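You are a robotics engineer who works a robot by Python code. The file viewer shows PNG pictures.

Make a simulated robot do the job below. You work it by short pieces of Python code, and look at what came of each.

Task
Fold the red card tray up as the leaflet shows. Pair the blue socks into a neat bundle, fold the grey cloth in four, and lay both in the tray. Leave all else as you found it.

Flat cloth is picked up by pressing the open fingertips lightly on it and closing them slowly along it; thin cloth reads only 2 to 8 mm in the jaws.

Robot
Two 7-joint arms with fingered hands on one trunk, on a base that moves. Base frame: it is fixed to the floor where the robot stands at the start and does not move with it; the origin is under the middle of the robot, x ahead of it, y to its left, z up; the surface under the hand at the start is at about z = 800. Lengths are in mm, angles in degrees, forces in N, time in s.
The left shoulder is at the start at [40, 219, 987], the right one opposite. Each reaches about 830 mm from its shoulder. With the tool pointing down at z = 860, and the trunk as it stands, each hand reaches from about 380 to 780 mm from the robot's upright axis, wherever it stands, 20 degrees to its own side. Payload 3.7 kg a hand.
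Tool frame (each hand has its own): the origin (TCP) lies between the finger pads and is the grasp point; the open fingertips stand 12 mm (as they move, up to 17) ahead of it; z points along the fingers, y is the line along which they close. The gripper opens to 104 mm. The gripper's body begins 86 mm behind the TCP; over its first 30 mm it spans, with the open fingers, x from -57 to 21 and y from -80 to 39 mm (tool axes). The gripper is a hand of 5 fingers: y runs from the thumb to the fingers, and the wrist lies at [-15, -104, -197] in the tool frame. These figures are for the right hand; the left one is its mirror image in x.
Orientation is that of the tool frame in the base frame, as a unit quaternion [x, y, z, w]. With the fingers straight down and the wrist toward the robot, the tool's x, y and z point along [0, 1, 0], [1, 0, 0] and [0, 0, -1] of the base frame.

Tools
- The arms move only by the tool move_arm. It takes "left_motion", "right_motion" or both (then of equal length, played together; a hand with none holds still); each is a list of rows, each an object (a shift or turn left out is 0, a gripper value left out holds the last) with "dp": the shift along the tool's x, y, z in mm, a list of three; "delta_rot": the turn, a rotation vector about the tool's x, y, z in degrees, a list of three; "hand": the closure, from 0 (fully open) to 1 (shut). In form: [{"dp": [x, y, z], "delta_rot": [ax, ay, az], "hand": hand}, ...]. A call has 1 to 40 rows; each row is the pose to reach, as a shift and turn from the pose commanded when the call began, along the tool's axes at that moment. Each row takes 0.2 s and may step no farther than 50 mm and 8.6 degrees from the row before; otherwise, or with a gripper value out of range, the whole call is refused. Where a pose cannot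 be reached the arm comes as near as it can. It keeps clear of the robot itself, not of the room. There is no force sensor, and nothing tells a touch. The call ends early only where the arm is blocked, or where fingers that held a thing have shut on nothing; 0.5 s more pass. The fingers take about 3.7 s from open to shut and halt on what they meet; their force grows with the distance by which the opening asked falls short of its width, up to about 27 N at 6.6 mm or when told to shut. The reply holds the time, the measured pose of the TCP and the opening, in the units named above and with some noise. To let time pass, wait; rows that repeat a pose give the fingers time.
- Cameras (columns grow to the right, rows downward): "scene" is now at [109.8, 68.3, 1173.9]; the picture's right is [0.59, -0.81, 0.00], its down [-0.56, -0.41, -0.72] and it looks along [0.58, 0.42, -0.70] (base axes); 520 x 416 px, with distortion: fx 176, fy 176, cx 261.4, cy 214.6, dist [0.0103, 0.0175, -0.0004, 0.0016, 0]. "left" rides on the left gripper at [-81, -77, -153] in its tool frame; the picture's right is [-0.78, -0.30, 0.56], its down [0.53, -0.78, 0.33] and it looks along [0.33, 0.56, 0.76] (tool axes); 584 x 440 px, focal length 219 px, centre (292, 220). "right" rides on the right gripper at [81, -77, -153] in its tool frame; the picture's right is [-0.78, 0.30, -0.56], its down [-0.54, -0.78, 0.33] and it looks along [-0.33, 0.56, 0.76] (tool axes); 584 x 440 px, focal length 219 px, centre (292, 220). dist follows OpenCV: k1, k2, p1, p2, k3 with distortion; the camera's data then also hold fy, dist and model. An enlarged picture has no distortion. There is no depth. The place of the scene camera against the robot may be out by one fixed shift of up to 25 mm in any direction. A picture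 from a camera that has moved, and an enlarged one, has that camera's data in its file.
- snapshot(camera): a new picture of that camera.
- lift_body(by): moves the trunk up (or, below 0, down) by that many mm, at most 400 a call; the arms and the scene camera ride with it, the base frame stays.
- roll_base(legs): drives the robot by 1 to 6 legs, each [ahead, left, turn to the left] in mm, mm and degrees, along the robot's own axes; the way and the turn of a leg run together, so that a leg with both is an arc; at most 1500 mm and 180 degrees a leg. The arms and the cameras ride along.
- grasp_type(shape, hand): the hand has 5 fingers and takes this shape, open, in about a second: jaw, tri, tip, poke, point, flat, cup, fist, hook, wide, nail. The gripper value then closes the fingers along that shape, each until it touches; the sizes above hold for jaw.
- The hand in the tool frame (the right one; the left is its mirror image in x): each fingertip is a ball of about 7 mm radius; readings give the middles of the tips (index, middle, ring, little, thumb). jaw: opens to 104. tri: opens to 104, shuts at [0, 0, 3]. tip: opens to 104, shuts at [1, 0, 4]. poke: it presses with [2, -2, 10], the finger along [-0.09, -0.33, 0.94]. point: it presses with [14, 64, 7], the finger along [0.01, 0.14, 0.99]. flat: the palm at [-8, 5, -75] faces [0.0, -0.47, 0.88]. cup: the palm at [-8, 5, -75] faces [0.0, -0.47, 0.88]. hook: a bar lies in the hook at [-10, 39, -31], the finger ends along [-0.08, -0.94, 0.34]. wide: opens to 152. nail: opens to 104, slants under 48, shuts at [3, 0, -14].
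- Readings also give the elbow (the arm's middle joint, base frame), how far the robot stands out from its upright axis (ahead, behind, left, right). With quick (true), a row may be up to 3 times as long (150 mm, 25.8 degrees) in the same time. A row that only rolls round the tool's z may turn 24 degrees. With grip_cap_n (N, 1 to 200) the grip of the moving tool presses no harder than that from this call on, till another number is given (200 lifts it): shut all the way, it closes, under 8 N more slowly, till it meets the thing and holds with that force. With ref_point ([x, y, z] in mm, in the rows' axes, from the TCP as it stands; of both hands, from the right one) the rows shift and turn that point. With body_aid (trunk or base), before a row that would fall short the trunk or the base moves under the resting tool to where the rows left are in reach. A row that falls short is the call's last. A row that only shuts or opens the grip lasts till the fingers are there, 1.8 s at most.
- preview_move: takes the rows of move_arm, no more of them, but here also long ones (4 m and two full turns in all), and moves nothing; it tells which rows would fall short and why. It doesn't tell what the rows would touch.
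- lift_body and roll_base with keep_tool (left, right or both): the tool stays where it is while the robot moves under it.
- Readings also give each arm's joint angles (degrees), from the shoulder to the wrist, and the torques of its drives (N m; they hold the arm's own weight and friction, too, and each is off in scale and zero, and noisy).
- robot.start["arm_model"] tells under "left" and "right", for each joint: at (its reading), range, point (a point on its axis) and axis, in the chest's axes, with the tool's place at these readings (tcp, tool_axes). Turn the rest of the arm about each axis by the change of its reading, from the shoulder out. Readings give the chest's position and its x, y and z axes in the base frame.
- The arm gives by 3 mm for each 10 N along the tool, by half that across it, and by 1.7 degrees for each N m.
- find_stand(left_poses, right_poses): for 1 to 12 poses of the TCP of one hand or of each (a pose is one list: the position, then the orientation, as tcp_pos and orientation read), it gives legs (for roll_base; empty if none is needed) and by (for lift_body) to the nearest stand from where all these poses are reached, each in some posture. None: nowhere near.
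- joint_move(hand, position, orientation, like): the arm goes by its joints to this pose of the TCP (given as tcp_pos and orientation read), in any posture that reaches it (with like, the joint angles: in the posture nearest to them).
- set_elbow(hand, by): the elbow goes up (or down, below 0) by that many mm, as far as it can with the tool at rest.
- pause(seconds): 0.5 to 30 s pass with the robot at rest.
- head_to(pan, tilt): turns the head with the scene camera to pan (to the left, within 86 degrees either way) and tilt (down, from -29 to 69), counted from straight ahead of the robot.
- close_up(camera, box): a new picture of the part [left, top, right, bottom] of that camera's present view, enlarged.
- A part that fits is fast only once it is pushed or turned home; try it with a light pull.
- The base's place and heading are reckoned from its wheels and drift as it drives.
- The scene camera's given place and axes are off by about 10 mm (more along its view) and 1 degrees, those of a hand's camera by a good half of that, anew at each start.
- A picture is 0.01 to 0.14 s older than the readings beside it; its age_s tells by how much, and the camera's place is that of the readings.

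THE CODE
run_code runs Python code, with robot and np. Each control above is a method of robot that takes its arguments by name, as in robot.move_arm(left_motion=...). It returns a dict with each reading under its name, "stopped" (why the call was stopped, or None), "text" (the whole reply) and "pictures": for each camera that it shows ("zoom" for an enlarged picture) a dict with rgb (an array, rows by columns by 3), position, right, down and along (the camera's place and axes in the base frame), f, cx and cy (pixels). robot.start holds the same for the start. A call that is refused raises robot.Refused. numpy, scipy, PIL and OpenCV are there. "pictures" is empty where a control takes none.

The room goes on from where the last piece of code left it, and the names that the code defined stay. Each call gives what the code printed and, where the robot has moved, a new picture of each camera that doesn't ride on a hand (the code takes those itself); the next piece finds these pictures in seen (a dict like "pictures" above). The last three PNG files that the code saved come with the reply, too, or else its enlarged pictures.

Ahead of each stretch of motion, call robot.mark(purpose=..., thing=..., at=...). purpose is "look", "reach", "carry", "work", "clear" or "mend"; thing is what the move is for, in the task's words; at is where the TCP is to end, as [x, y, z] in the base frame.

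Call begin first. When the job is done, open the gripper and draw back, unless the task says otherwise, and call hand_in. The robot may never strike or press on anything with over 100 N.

Request:
begin()

```text
The code runs in /workdir/runs/start0.
time_s: 0.0
left_tcp_pos: [317.7, 438.1, 918.7]
left_orientation: [0.709, 0.705, 0.001, 0.001]
left_width: 103.5
left_shape: jaw
left_fingertips: [[-5.3, 57.8, 3.4], [11.0, 59.3, 3.9], [28.6, 59.9, 0.1], [43.4, 57.1, -19.0], [0.2, -58.7, 1.3]]
left_joint angles: [-16.1, 71.5, 61.4, 125.1, 84.8, -101.7, 18.7]
left_joint torques: [5.38, 11.59, 5.54, -1.45, -0.24, 0.79, -0.02]
left_elbow: [26.0, 525.8, 904.0]
right_tcp_pos: [420.3, 71.2, 1017.7]
right_orientation: [0.708, 0.706, -0.004, 0.001]
right_width: 103.8
right_shape: jaw
right_fingertips: [[5.5, 57.6, 2.9], [-10.9, 58.5, 2.9], [-27.9, 58.7, 0.0], [-43.1, 56.2, -19.8], [0.1, -59.6, 2.4]]
right_joint angles: [119.1, 5.4, -77.8, 92.3, -97.3, 101.9, -94.8]
right_joint torques: [12.17, 2.74, 5.27, -1.86, -0.74, -0.11, 0.05]
right_elbow: [315.2, -230.0, 1145.0]
trunk travel left (down, up): [-224.0, 248.0]
robot x, y, heading: [-1.2, -0.8, 0.1]
stands out: [500.0, 430.0, 590.0, 280.0]
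chest position: [0.3, 2.3, 986.4]
chest axes: [[1.0, 0.0, -0.0003], [0.0, 1.0, -0.0023], [0.0003, 0.0023, 1.0]]
head pan, tilt: [36.3, 44.0]
at 0 s; pictures: scene
```

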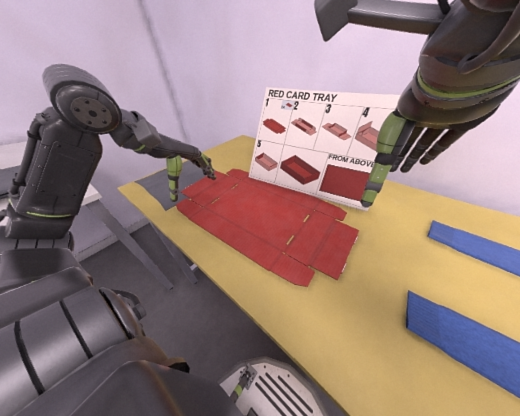

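```python
from PIL import Image
import json
print({k:(v if k not in('pictures','arm_model','text') else None) for k,v in robot.start.items()})
print(robot.start['arm_model'])
def save(p,name,scale=1):
    im=Image.fromarray(p['rgb'])
    if scale!=1: im=im.resize((int(im.width*scale),int(im.height*scale)),Image.LANCZOS)
    im.save(name)
r=robot.close_up(camera='scene',box=[240,80,400,215])
print({k:v for k,v in r['pictures']['zoom'].items() if k!='rgb'}, r['pictures']['zoom']['rgb'].shape)
save(r['pictures']['zoom'],'a.png')
l=robot.snapshot(camera='left')['pictures']['left']; rr=robot.snapshot(camera='right')['pictures']['right']
save(l,'l.png',2); save(rr,'r.png',2)
print({k:v for k,v in l.items() if k!='rgb'});print({k:v for k,v in rr.items() if k!='rgb'})
print({k:v for k,v in robot.start['pictures']['scene'].items() if k!='rgb'})
```

```text
{'stopped': None, 'text': None, 'time_s': 0.0, 'left_tcp_pos': [317.7, 438.1, 918.7], 'left_orientation': [0.709, 0.705, 0.001, 0.001], 'left_width': 103.5, 'left_shape': 'jaw', 'left_fingertips': [[-5.3, 57.8, 3.4], [11.0, 59.3, 3.9], [28.6, 59.9, 0.1], [43.4, 57.1, -19.0], [0.2, -58.7, 1.3]], 'left_joint angles': [-16.1, 71.5, 61.4, 125.1, 84.8, -101.7, 18.7], 'left_joint torques': [5.38, 11.59, 5.54, -1.45, -0.24, 0.79, -0.02], 'left_elbow': [26.0, 525.8, 904.0], 'right_tcp_pos': [420.3, 71.2, 1017.7], 'right_orientation': [0.708, 0.706, -0.004, 0.001], 'right_width': 103.8, 'right_shape': 'jaw', 'right_fingertips': [[5.5, 57.6, 2.9], [-10.9, 58.5, 2.9], [-27.9, 58.7, 0.0], [-43.1, 56.2, -19.8], [0.1, -59.6, 2.4]], 'right_joint angles': [119.1, 5.4, -77.8, 92.3, -97.3, 101.9, -94.8], 'right_joint torques': [12.17, 2.74, 5.27, -1.86, -0.74, -0.11, 0.05], 'right_elbow': [315.2, -230.0, 1145.0], 'trunk travel left (down, up)':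 [-224.0, 248.0], 'robot x, y, heading': [-1.2, -0.8, 0.1], 'stands out': [500.0, 430.0, 590.0, 280.0], 'chest position': [0.3, 2.3, 986.4], 'chest axes': [[1.0, 0.0, -0.0003], [0.0, 1.0, -0.0023], [0.0003, 0.0023, 1.0]], 'head pan, tilt': [36.3, 44.0], 'pictures': None, 'arm_model': None}
{'left': {'at': [-16.15, 71.5, 61.43, 125.12, 84.84, -101.71, 18.66], 'range': [[-66.0, 170.0], [-23.0, 147.0], [-147.0, 147.0], [2.0, 144.0], [-164.0, 164.0], [-115.0, 115.0], [-172.0, 172.0]], 'point': [[39.7, 148.3, 0.9], [39.7, 216.9, 1.1], [31.3, 307.2, -27.7], [25.6, 523.4, -81.6], [89.8, 512.2, -11.3], [212.4, 448.7, 132.1], [245.6, 448.7, 88.3]], 'axis': [[0.0, -1.0, -0.0023], [0.9606, 0.0006, -0.2778], [0.0882, -0.949, 0.3027], [0.7177, -0.1502, -0.68], [-0.6157, 0.3192, -0.7204], [-0.2594, -0.9454, -0.1972], [-0.6036, -0.0007, 0.7973]], 'slides': [False, False, False, False, False, False, False], 'tcp': [317.2, 434.1, -65.0], 'tool_axes': [[0.0046, 1.0, 0.0044], [1.0, -0.0046, 0.0022], [0.0022, 0.0044, -1.0]]}, 'right': {'at': [119.1, 5.44, -77.84, 92.27, -97.33, 101.87, -94.83], 'range': [[-66.0, 170.0], [-23.0, 147.0], [-147.0, 147.0], [2.0, 144.0], [-164.0, 164.0], [-115.0, 115.0], [-172.0, 172.0]], 'point': [[39.7, -152.9, 0.2], [39.7, -221.4, 0.1], [122.5, -230.5, 46.2], [315.2, -232.4, 158.3], [327.3, -142.1, 188.0], [316.1, 52.1, 230.2], [349.1, 52.0, 186.1]], 'axis': [[0.0, -1.0, -0.0023], [0.4866, 0.002, -0.8736], [0.8697, -0.0959, 0.4842], [-0.4931, -0.2116, 0.8439], [-0.056, 0.9757, 0.2119], [-0.7982, 0.0838, -0.5966], [0.5985, -0.0025, -0.8011]], 'slides': [False, False, False, False, False, False, False], 'tcp': [419.8, 66.6, 32.5], 'tool_axes': [[0.0011, 1.0, -0.0023], [1.0, -0.0012, -0.0041], [-0.0041, -0.0023, -1.0]]}}
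{'position': array([ 109.8,   68.3, 1173.9]), 'right': array([ 0.5914, -0.8064,  0.0017]), 'down': array([-0.5602, -0.4124, -0.7184]), 'along': array([ 0.58  ,  0.4239, -0.6956]), 'f': 550.7, 'cx': 80.0, 'cy': 415.9, 'age_s': 0.034} (417, 520, 3)
{'position': array([ 239.7,  357.5, 1070.7]), 'right': array([-0.2992, -0.7746, -0.5572]), 'down': array([-0.7737,  0.5387, -0.3334]), 'along': array([ 0.5585,  0.3314, -0.7605]), 'f': 218.9, 'cx': 292.0, 'cy': 220.0, 'age_s': 0.032}
{'position': array([ 344.7,  153.1, 1170.2]), 'right': array([ 0.2976, -0.7728,  0.5605]), 'down': array([-0.7794, -0.5358, -0.3249]), 'along': array([ 0.5514, -0.3402, -0.7617]), 'f': 218.9, 'cx': 292.0, 'cy': 220.0, 'age_s': 0.036}
{'position': array([ 109.8,   68.3, 1173.9]), 'right': array([ 0.5914, -0.8064,  0.0017]), 'down': array([-0.5602, -0.4124, -0.7184]), 'along': array([ 0.58  ,  0.4239, -0.6956]), 'f': 176.0, 'cx': 261.4, 'cy': 214.6, 'fy': 176.0, 'dist': array([ 0.0103,  0.0175, -0.0004,  0.0016,  0.    ]), 'model': 'radial', 'age_s': 0.034}
at 0 s; pictures: a.png, l.png, r.png
```

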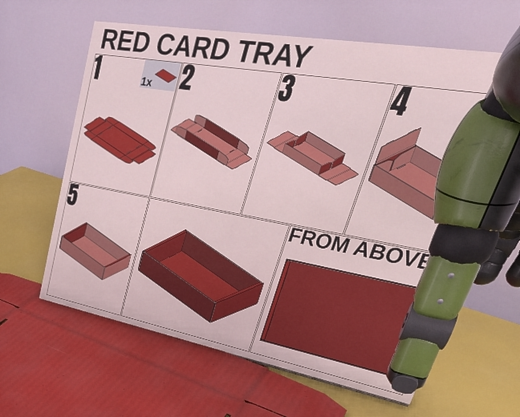

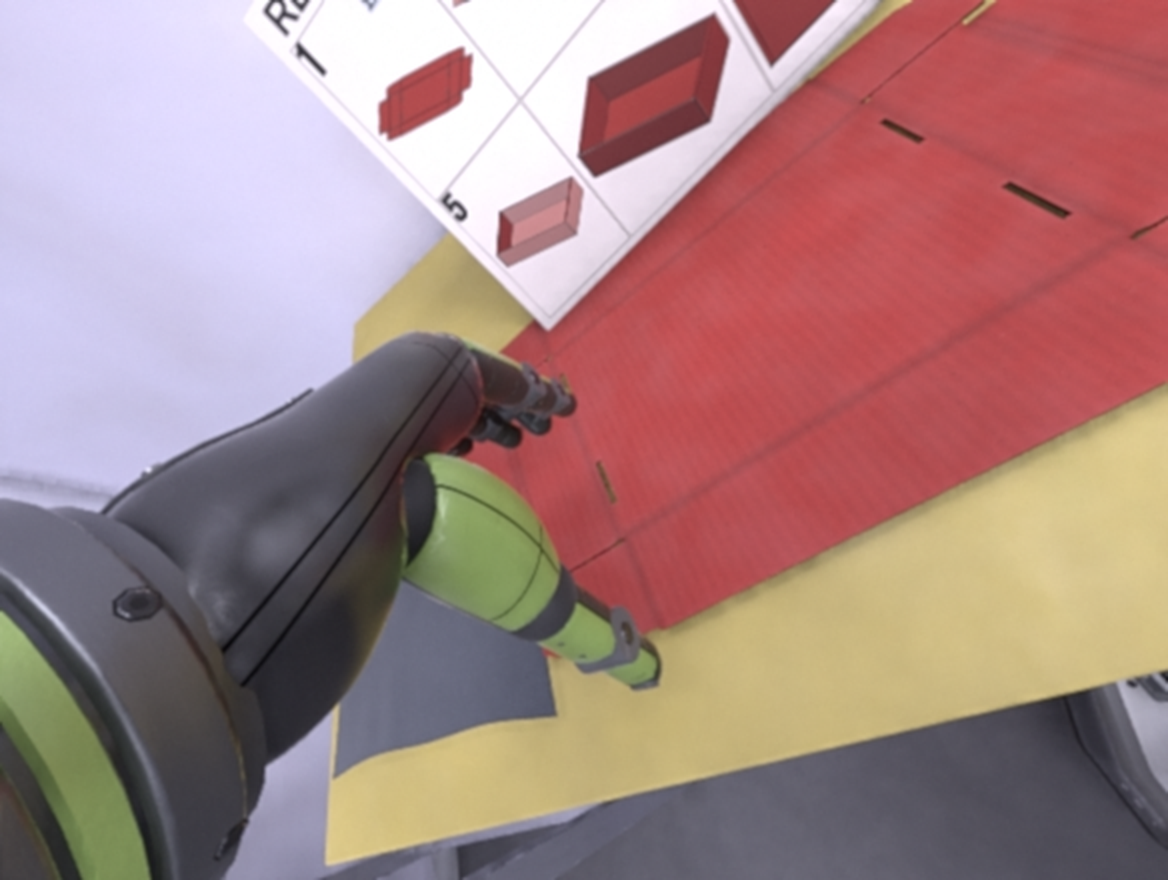

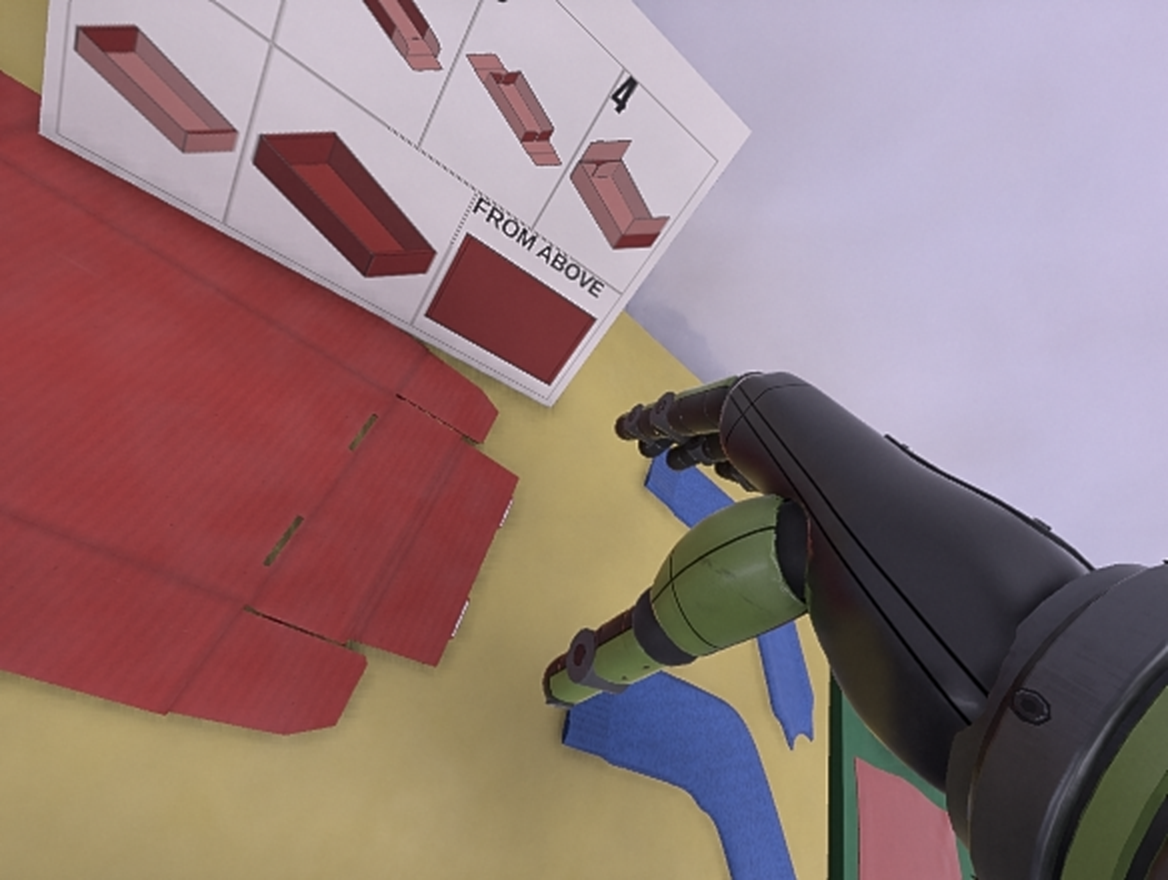

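```python
def zoom(cam,box,name,scale=2):
    p=robot.close_up(camera=cam,box=box)['pictures']['zoom']; save(p,name,scale); return p
zoom('scene',[255,95,325,150],'a.png')
zoom('scene',[315,100,385,155],'b.png')
zoom('right',[220,15,360,135],'c.png')
```

```text
at 0 s; pictures: a.png, b.png, c.png
```

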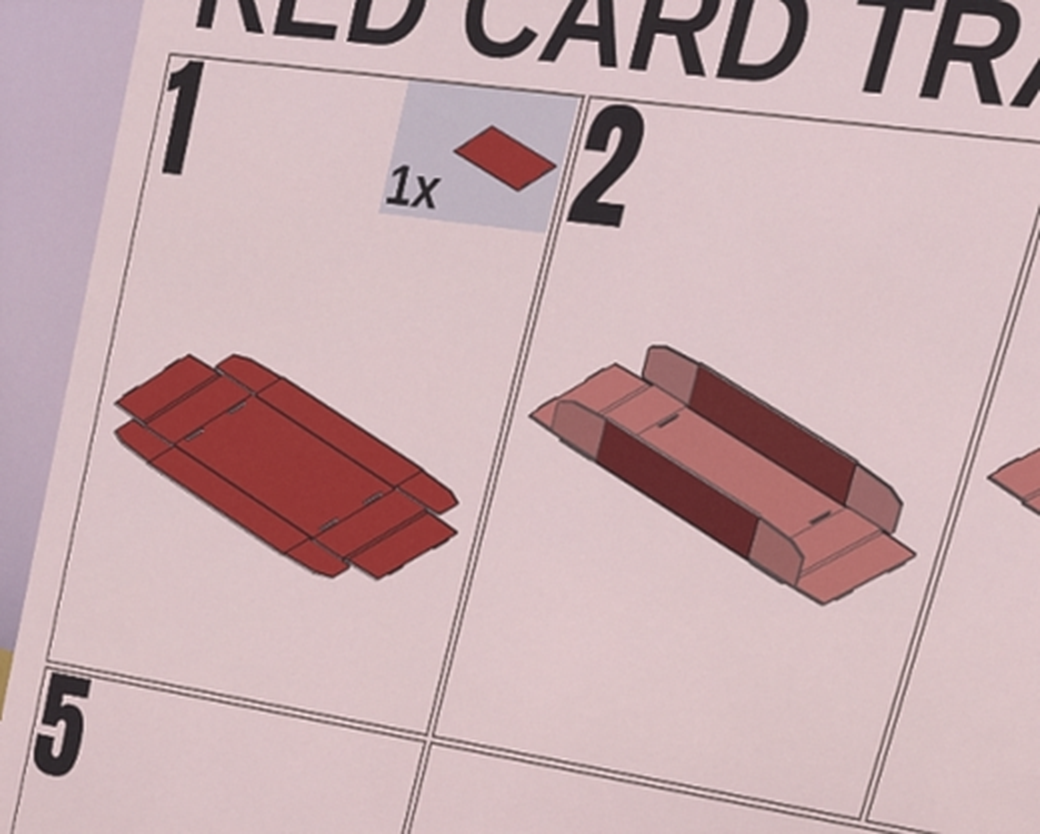

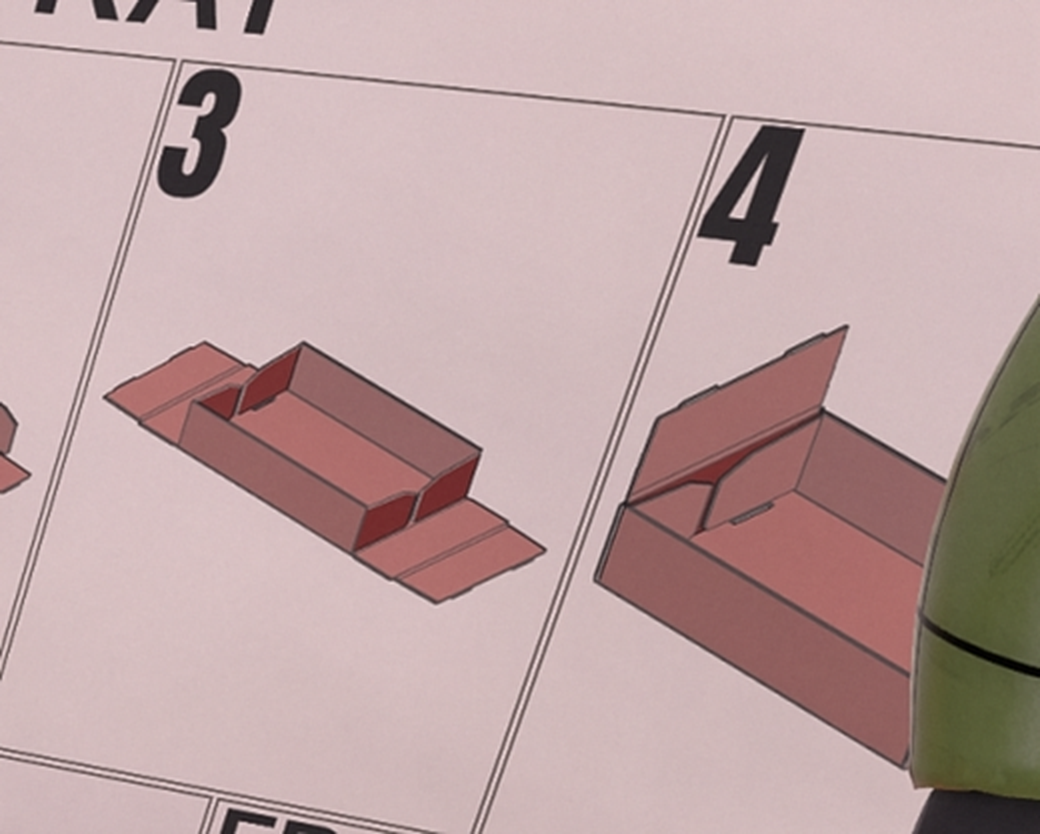

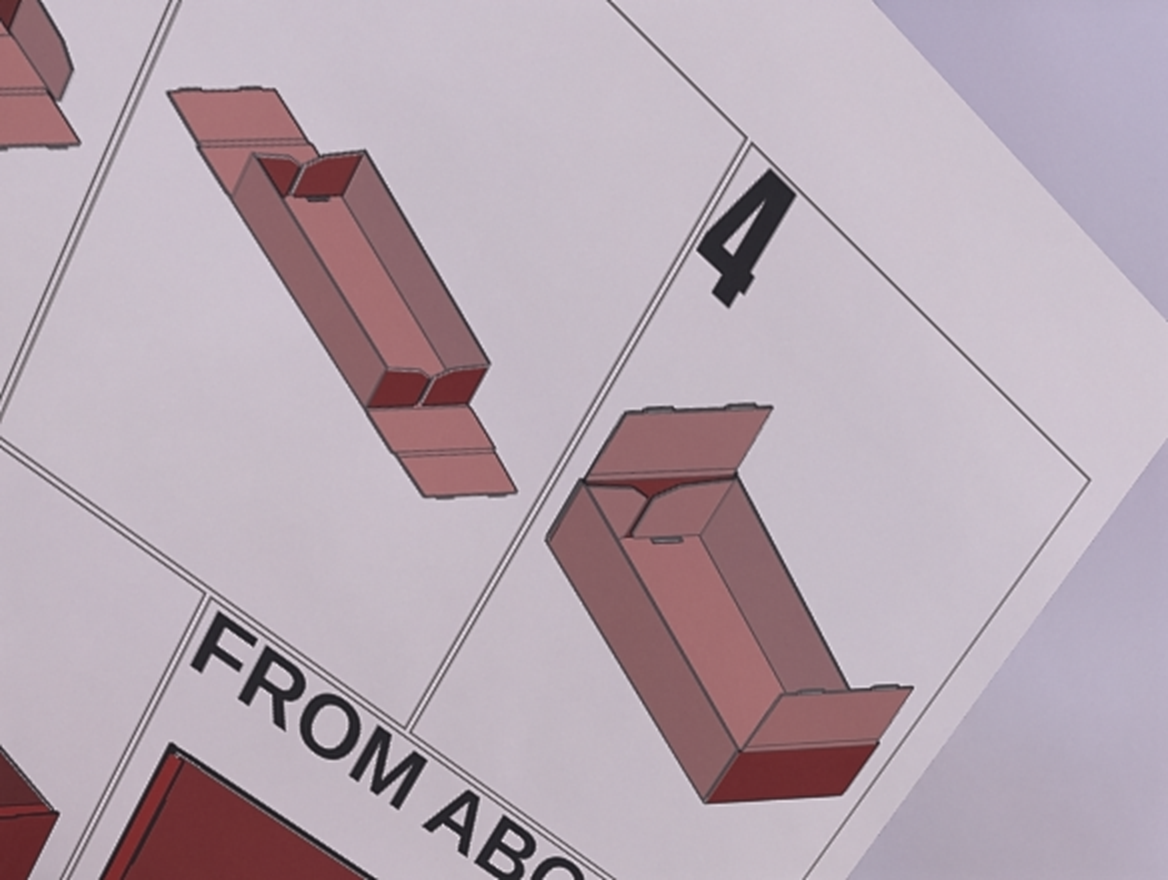

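```python
import cv2
from scipy.spatial.transform import Rotation as Rot
def proj(p,P):
    P=np.asarray(P,float); d=P-np.array(p['position'])
    x=d@np.array(p['right']); y=d@np.array(p['down']); z=d@np.array(p['along'])
    zz=np.where(z>1e-3,z,np.nan)
    x=x/zz;y=y/zz
    if 'dist' in p and p['dist'] is not None:
        k1,k2,p1,p2,k3=p['dist']; r2=x*x+y*y
        rad=1+k1*r2+k2*r2**2+k3*r2**3
        x,y=x*rad+2*p1*x*y+p2*(r2+2*x*x), y*rad+p1*(r2+2*y*y)+2*p2*x*y
    return np.stack([p['f']*x+p['cx'],p.get('fy',p['f'])*y+p['cy']],-1)
def ray(p,uv):
    x=(uv[0]-p['cx'])/p['f']; y=(uv[1]-p['cy'])/p.get('fy',p['f'])
    if 'dist' in p and p['dist'] is not None:
        q=cv2.undistortPointsIter(np.array([[[x,y]]],float),np.eye(3),np.array(p['dist'],float),None,None,(3,100,1e-9))[0,0]; x,y=q
    d=np.array(p['along'])+x*np.array(p['right'])+y*np.array(p['down'])
    return np.array(p['position'],float),d/np.linalg.norm(d)
def onz(p,uv,z=800):
    o,d=ray(p,uv); return o+d*(z-o[2])/d[2]
def tri(*obs):
    A=np.zeros((3,3));b=np.zeros(3);rs=[]
    for p,uv in obs:
        o,d=ray(p,uv);M=np.eye(3)-np.outer(d,d);A+=M;b+=M@o;rs.append((o,M))
    X=np.linalg.solve(A,b)
    return X.round(1),[round(float(np.linalg.norm(M@(X-o))),1) for o,M in rs]
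def top(p,xr=(150,800),yr=(-500,900),z=800,s=1.0,grid=50):
    xs=np.arange(xr[1],xr[0],-1/s); ys=np.arange(yr[1],yr[0],-1/s)
    X,Y=np.meshgrid(xs,ys,indexing='ij')
    uv=proj(p,np.stack([X,Y,np.full_like(X,z)],-1)); uv=np.nan_to_num(uv,nan=-10).astype(np.float32)
    im=cv2.remap(p['rgb'],uv[...,0],uv[...,1],cv2.INTER_CUBIC)
    if grid:
        ov=im.copy()
        for x in range(int(np.ceil(xr[0]/grid))*grid,int(xr[1]),grid):
            r=int((xr[1]-x)*s); cv2.line(ov,(0,r),(im.shape[1],r),(255,255,255),1)
        for y in range(int(np.ceil(yr[0]/grid))*grid,int(yr[1]),grid):
            c=int((yr[1]-y)*s); cv2.line(ov,(c,0),(c,im.shape[0]),(255,255,255),1)
        im=cv2.addWeighted(im,0.75,ov,0.25,0)
        for x in range(int(np.ceil(xr[0]/grid))*grid,int(xr[1]),grid):
            r=int((xr[1]-x)*s); cv2.putText(im,str(x),(2,r-2),0,0.4,(0,255,255),1)
        for y in range(int(np.ceil(yr[0]/grid))*grid,int(yr[1]),grid):
            c=int((yr[1]-y)*s); cv2.putText(im,str(y),(c+1,12),0,0.38,(0,255,255),1)
    return im
S0=robot.snapshot(camera='scene')['pictures']['scene']; L0=l; R0=rr
Image.fromarray(top(S0)).save('a.png');Image.fromarray(top(L0)).save('b.png');Image.fromarray(top(R0)).save('c.png')
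print('leaflet BL',tri((L0,(549/2,330/2)),(R0,(39/2,134/2)),(S0,(249.3,177.5))))
```

```text
leaflet BL (array([571.4, 465.1, 793.2]), [6.9, 6.1, 1.2])
at 0 s; pictures: a.png, b.png, c.png
```

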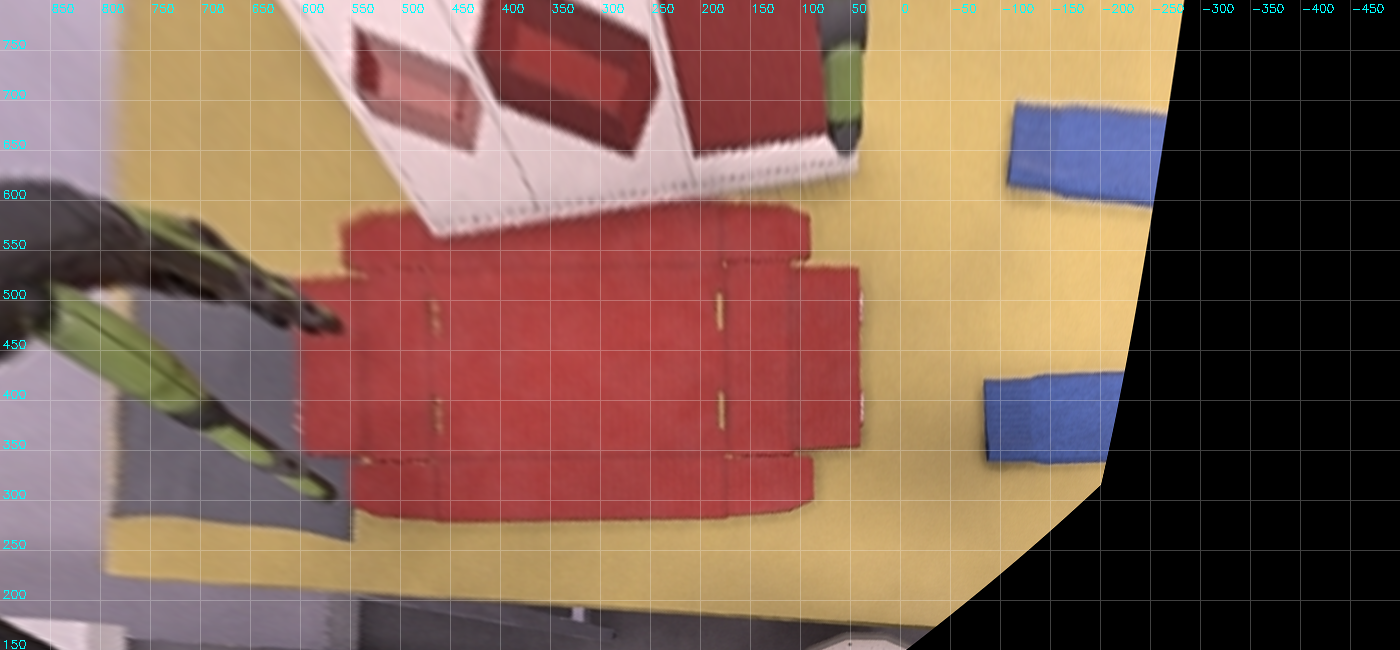

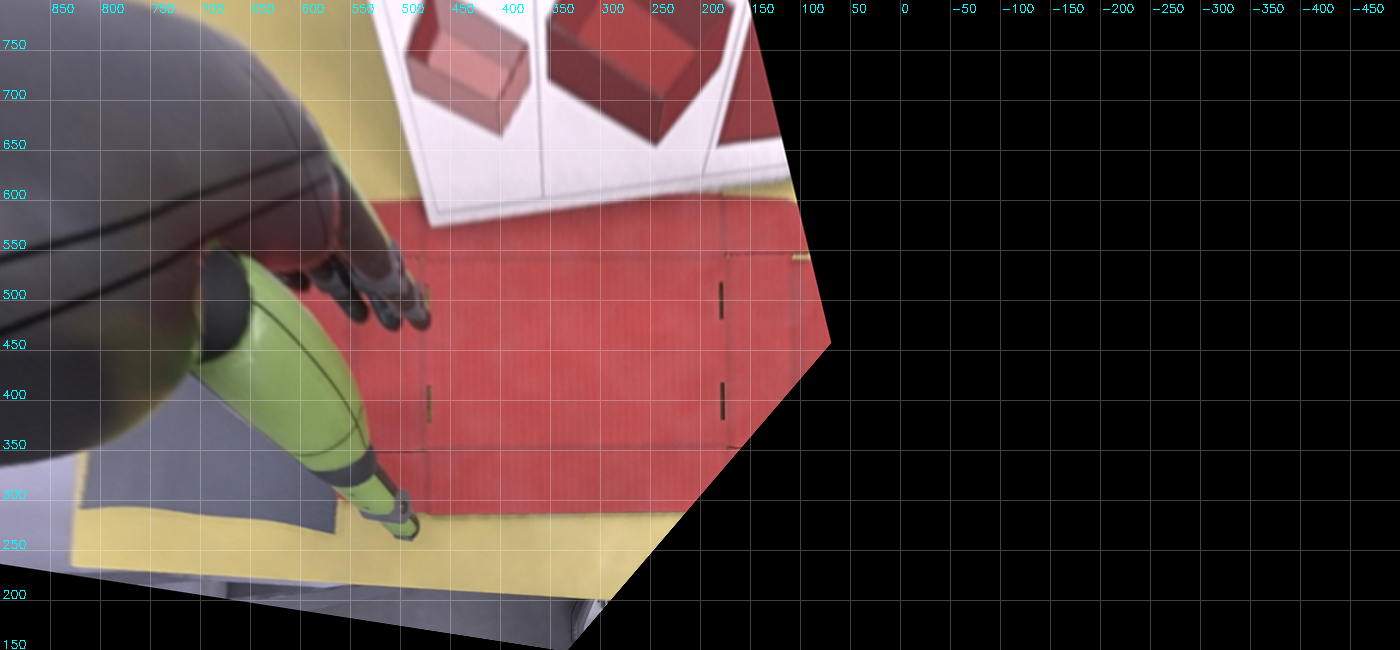

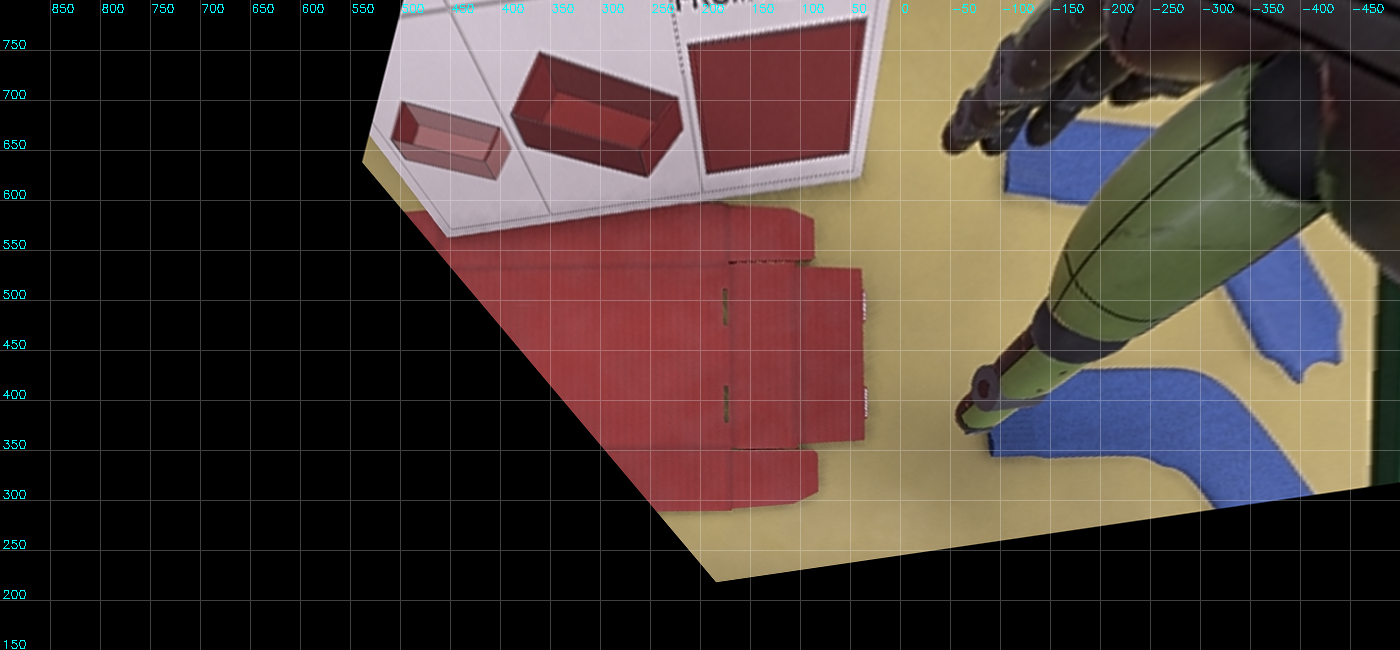

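```python
Z1=zoom('scene',[160,155,260,235],'a.png')
Z2=zoom('scene',[270,195,380,295],'b.png')
Z3=zoom('left',[220,100,360,210],'c.png')
```

```text
at 0 s; pictures: a.png, b.png, c.png
```

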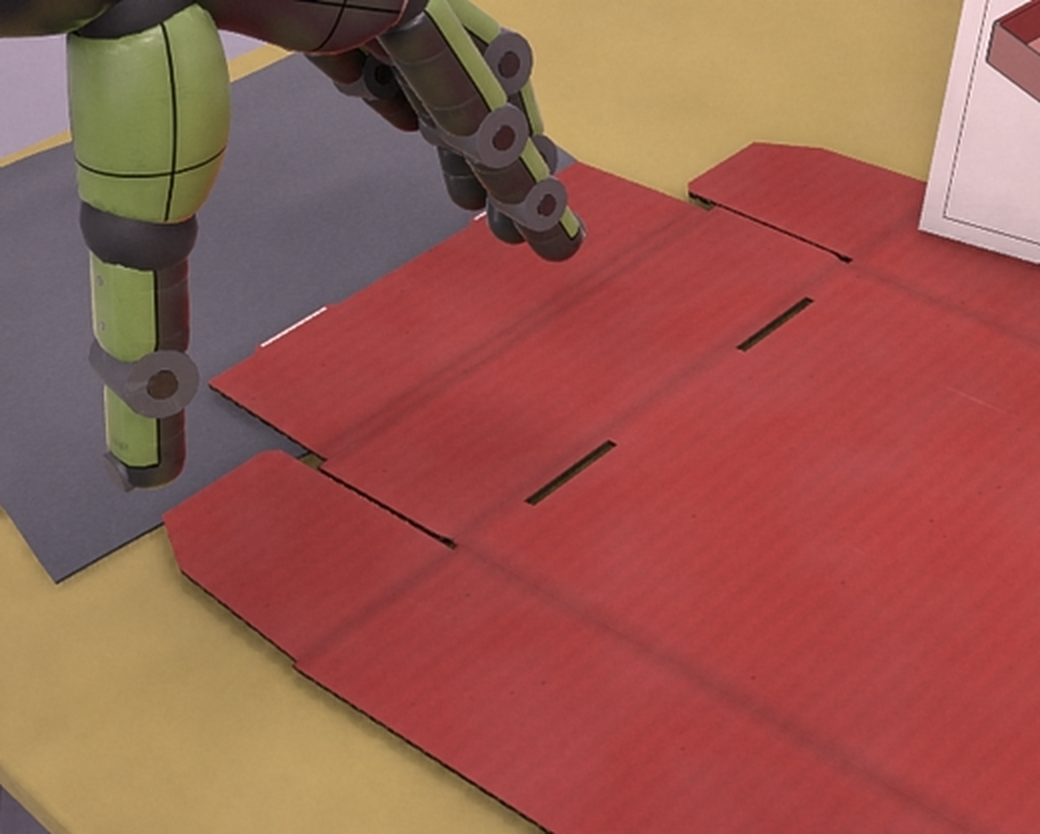

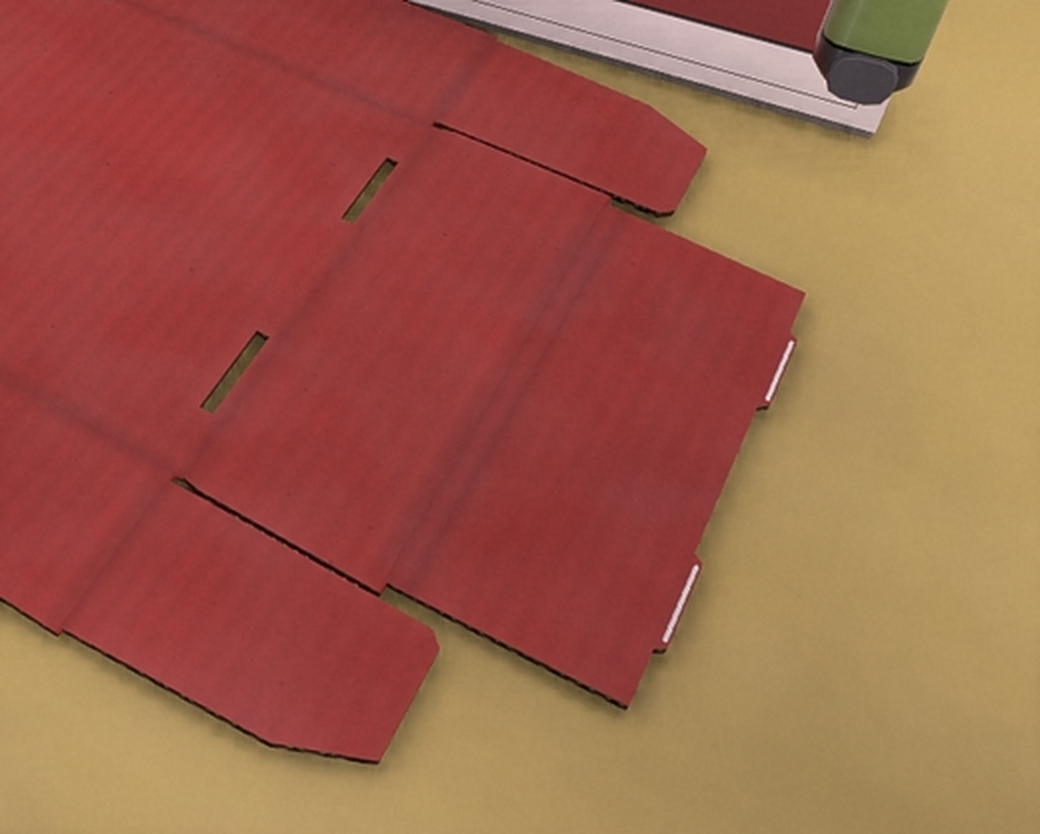

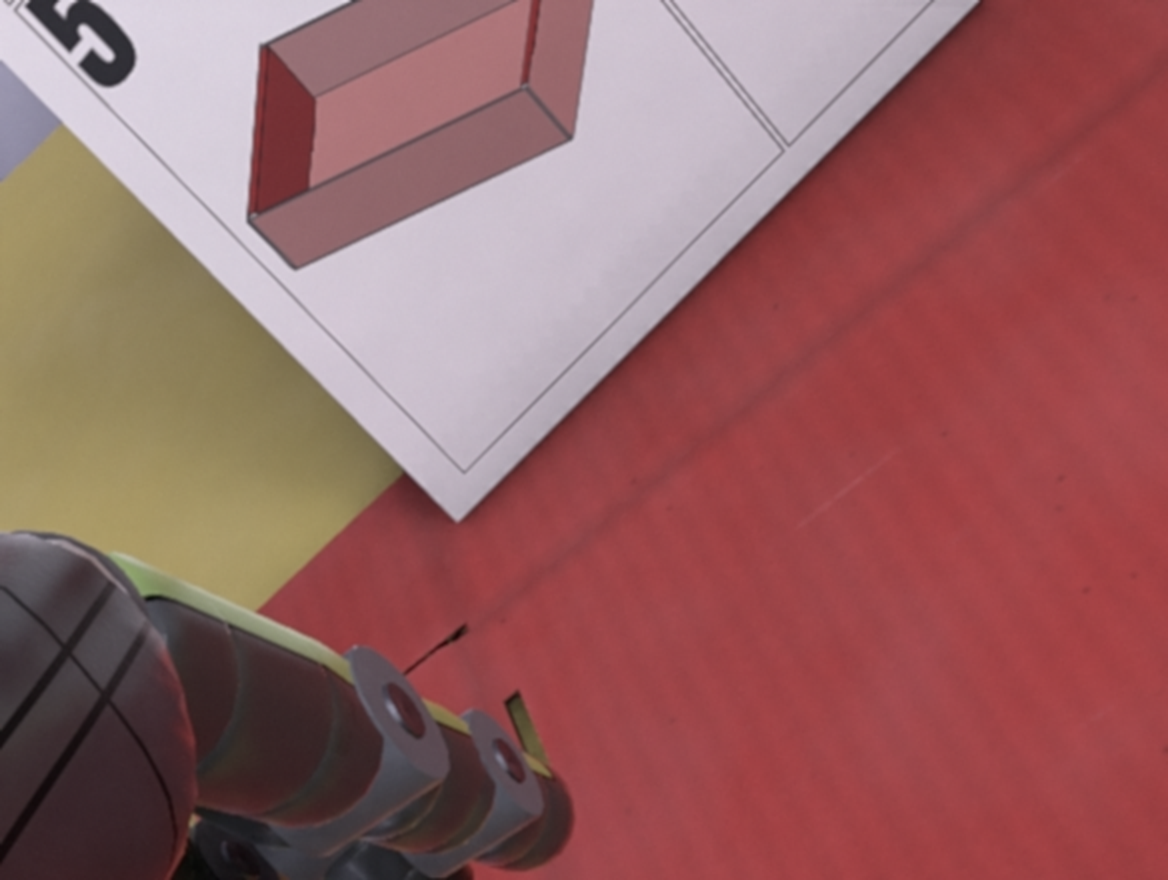

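```python
robot.mark(purpose='look',thing='blue socks',at=[420,71,1018])
r=robot.head_to(pan=-22,tilt=46)
print(r['text'])
S1=robot.snapshot(camera='scene')['pictures']['scene']
save(S1,'a.png',2)
Image.fromarray(top(S1,xr=(50,900),yr=(-900,500))).save('b.png')
```

```text
time_s: 1.7
left_tcp_pos: [317.7, 437.7, 918.5]
left_orientation: [0.709, 0.705, 0.0, 0.001]
left_width: 103.5
left_shape: jaw
left_fingertips: [[-5.3, 57.8, 3.4], [11.0, 59.3, 3.9], [28.6, 59.9, 0.1], [43.4, 57.1, -19.0], [0.2, -58.7, 1.3]]
left_joint angles: [-16.1, 71.5, 61.4, 125.1, 84.9, -101.7, 18.7]
left_joint torques: [5.45, 11.37, 5.44, -1.28, -0.24, 0.78, 0.0]
left_elbow: [26.0, 525.8, 904.0]
right_tcp_pos: [420.4, 70.9, 1017.9]
right_orientation: [0.708, 0.706, -0.005, 0.001]
right_width: 103.8
right_shape: jaw
right_fingertips: [[5.5, 57.6, 2.9], [-10.9, 58.5, 2.9], [-27.9, 58.7, 0.0], [-43.1, 56.2, -19.8], [0.1, -59.6, 2.4]]
right_joint angles: [119.1, 5.4, -77.8, 92.2, -97.3, 101.9, -94.9]
right_joint torques: [12.34, 2.55, 5.33, -1.68, -0.74, -0.11, 0.06]
right_elbow: [315.2, -230.0, 1145.0]
trunk travel left (down, up): [-224.0, 248.0]
robot x, y, heading: [-1.2, -0.8, 0.1]
stands out: [500.0, 430.0, 590.0, 280.0]
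chest position: [0.3, 2.2, 986.4]
chest axes: [[1.0, 0.0, -0.0003], [0.0, 1.0, -0.0023], [0.0003, 0.0023, 1.0]]
head pan, tilt: [-22.1, 46.0]
at 2 s; pictures: scene, a.png, b.png
```

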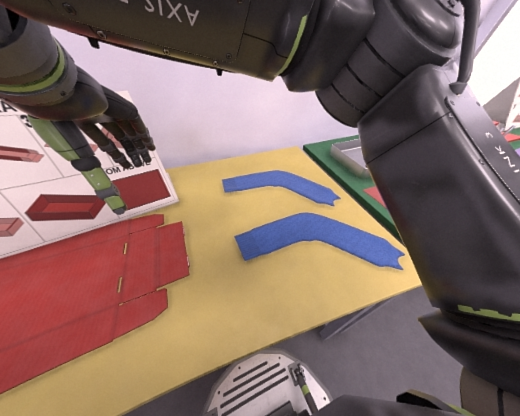

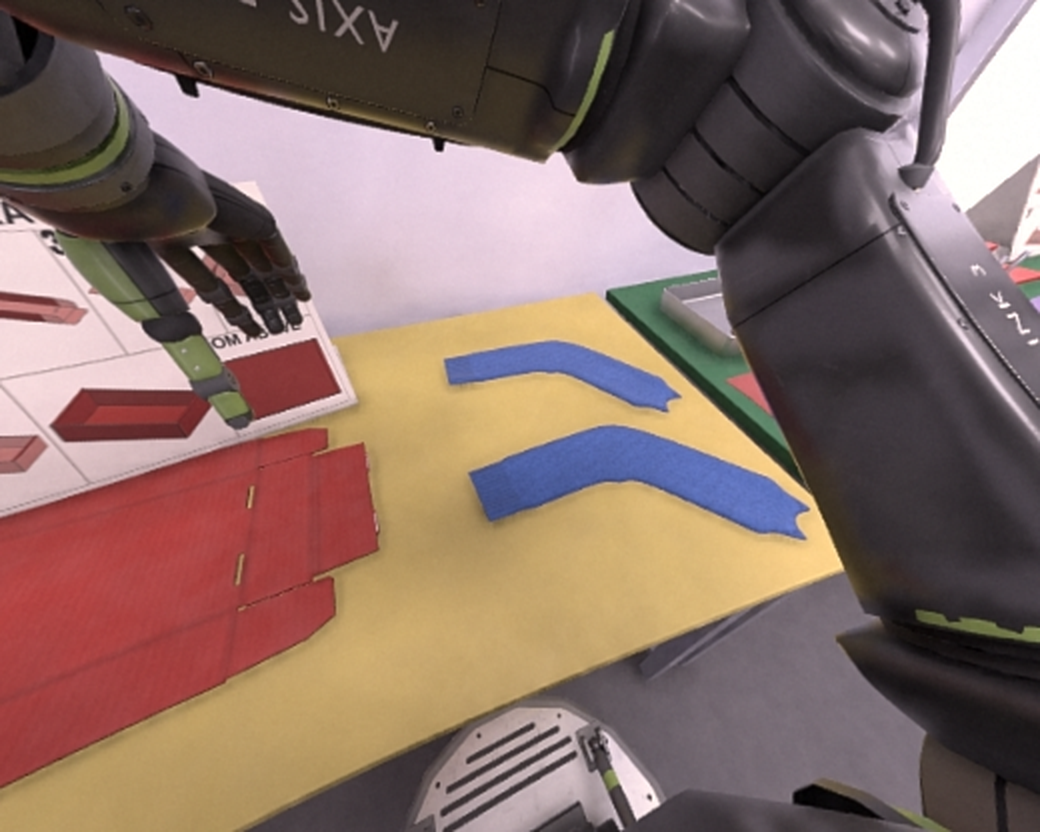

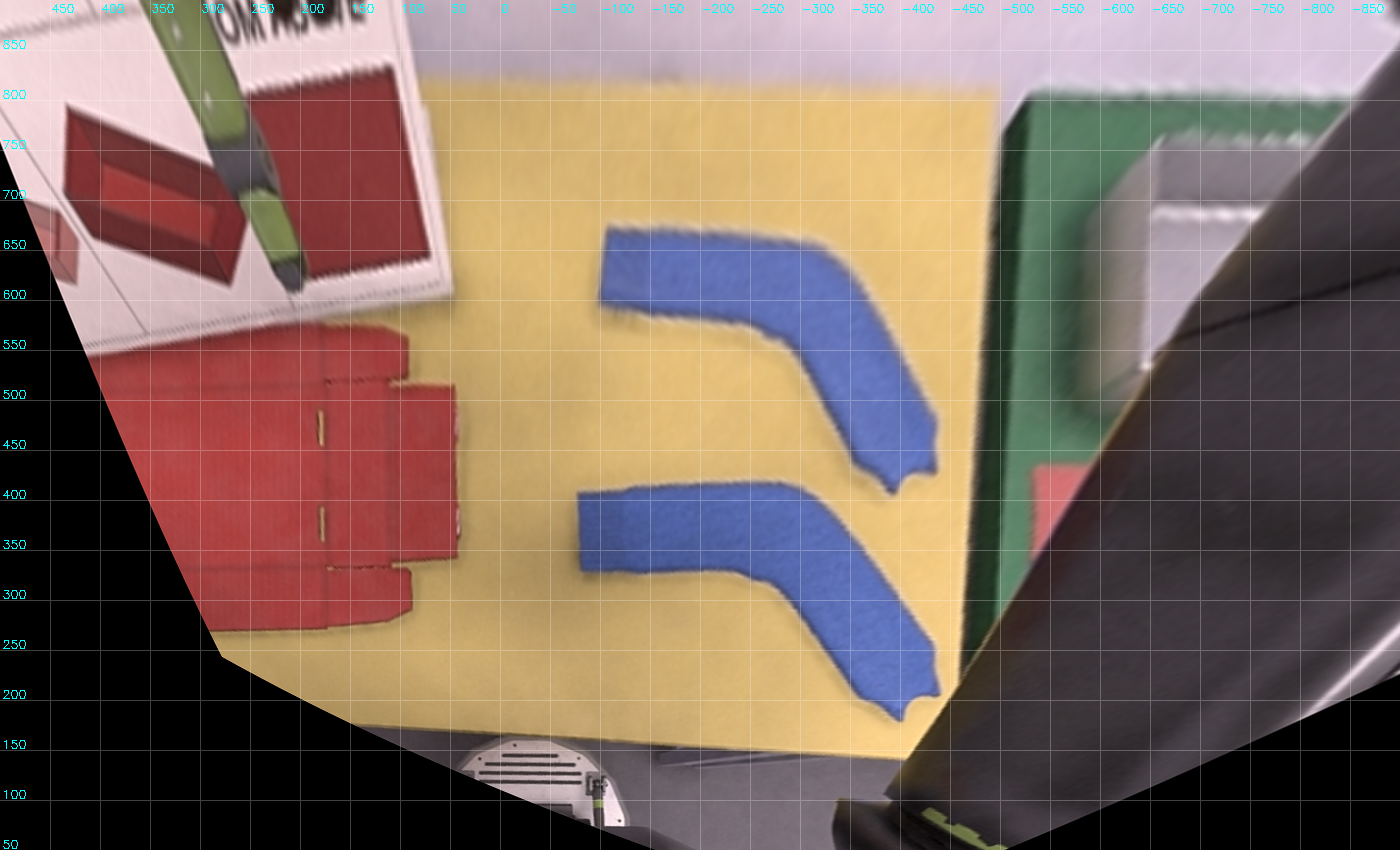

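```python
Z4=zoom('scene',[100,195,210,335],'a.png')
Z5=zoom('scene',[210,160,410,290],'b.png',2.5)
Z6=zoom('right',[70,160,290,380],'c.png')
```

```text
at 2 s; pictures: a.png, b.png, c.png
```

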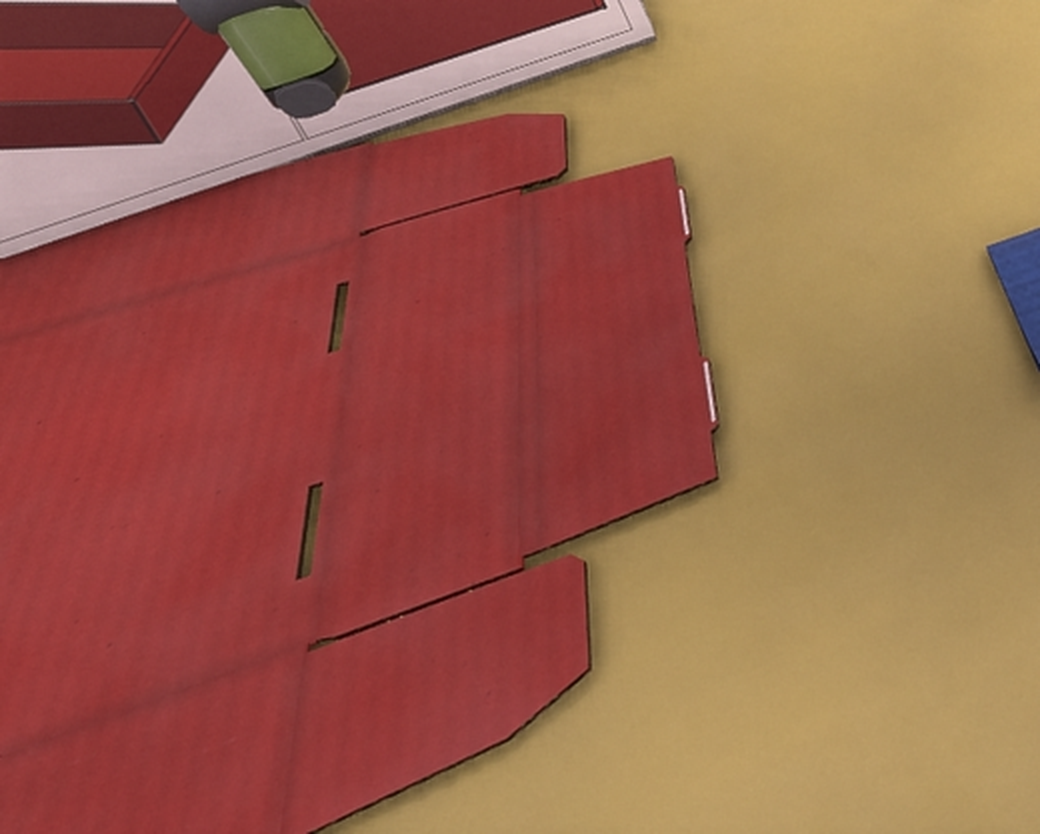

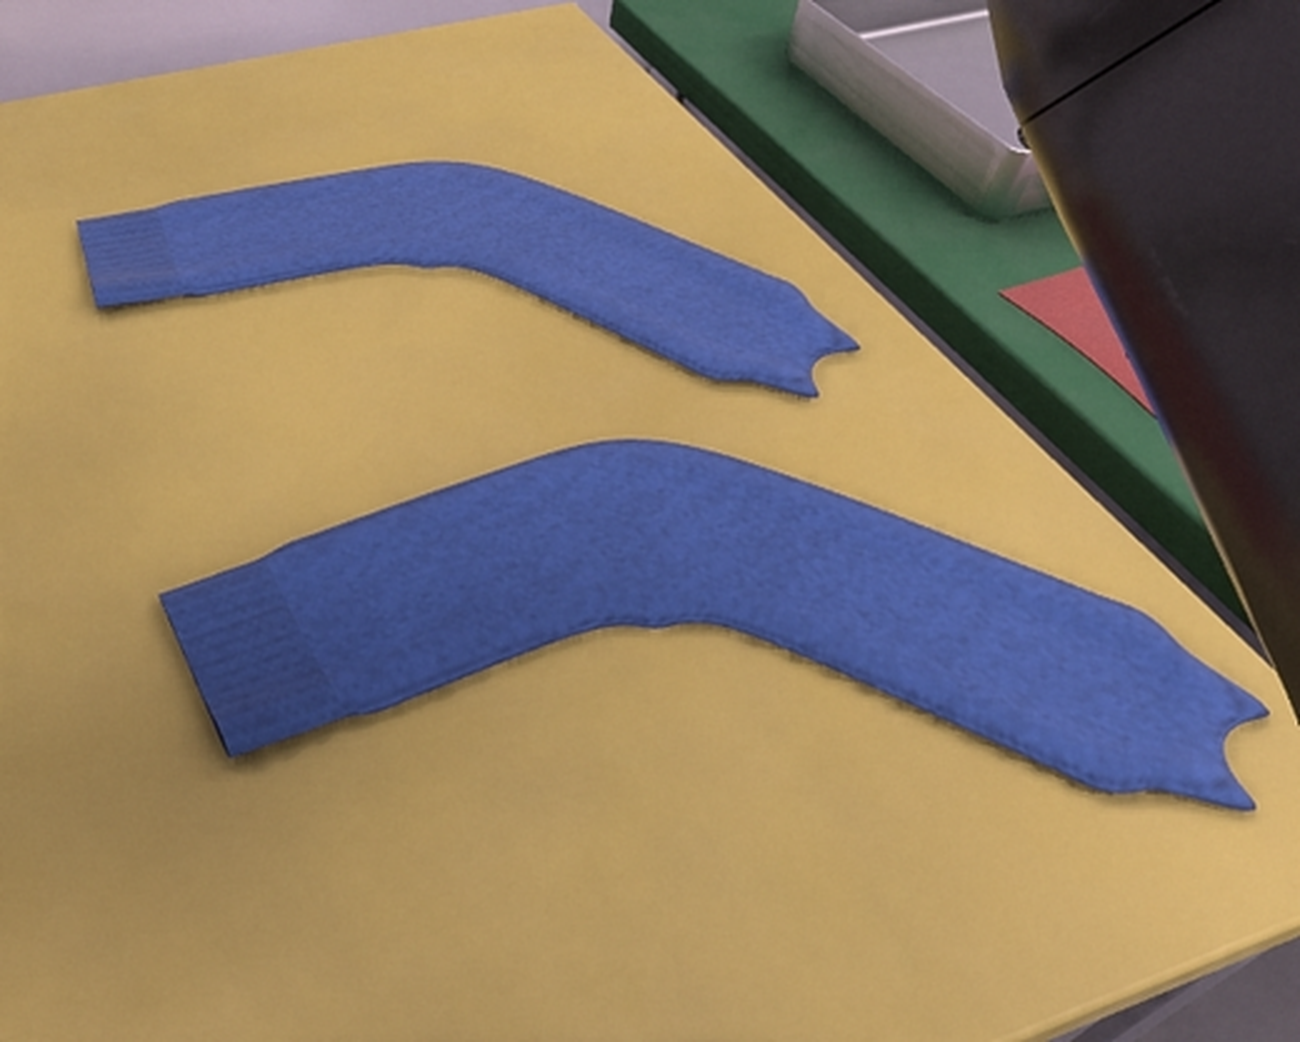

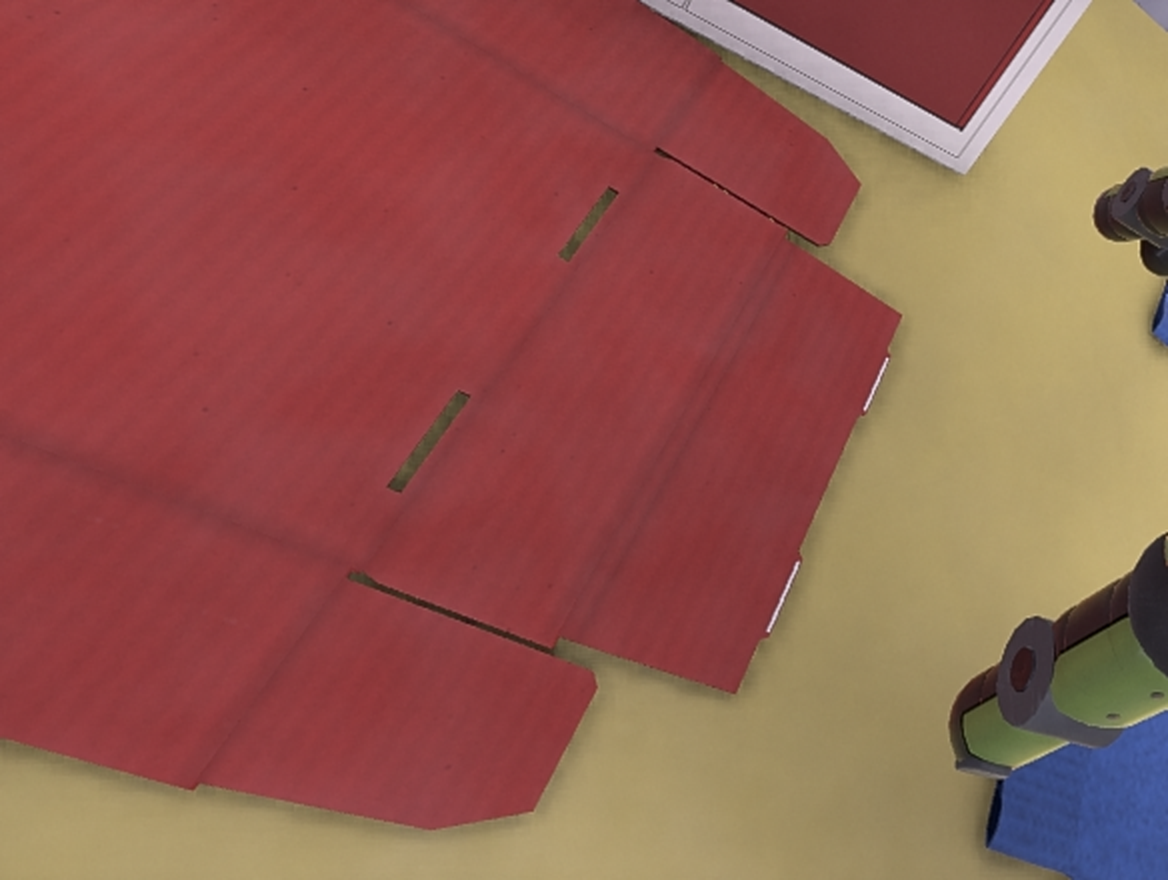

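```python
Z7=zoom('left',[400,0,584,140],'a.png')
Z8=zoom('left',[200,200,400,400],'b.png')
Z9=zoom('right',[0,0,160,120],'c.png')
```

```text
at 2 s; pictures: a.png, b.png, c.png
```

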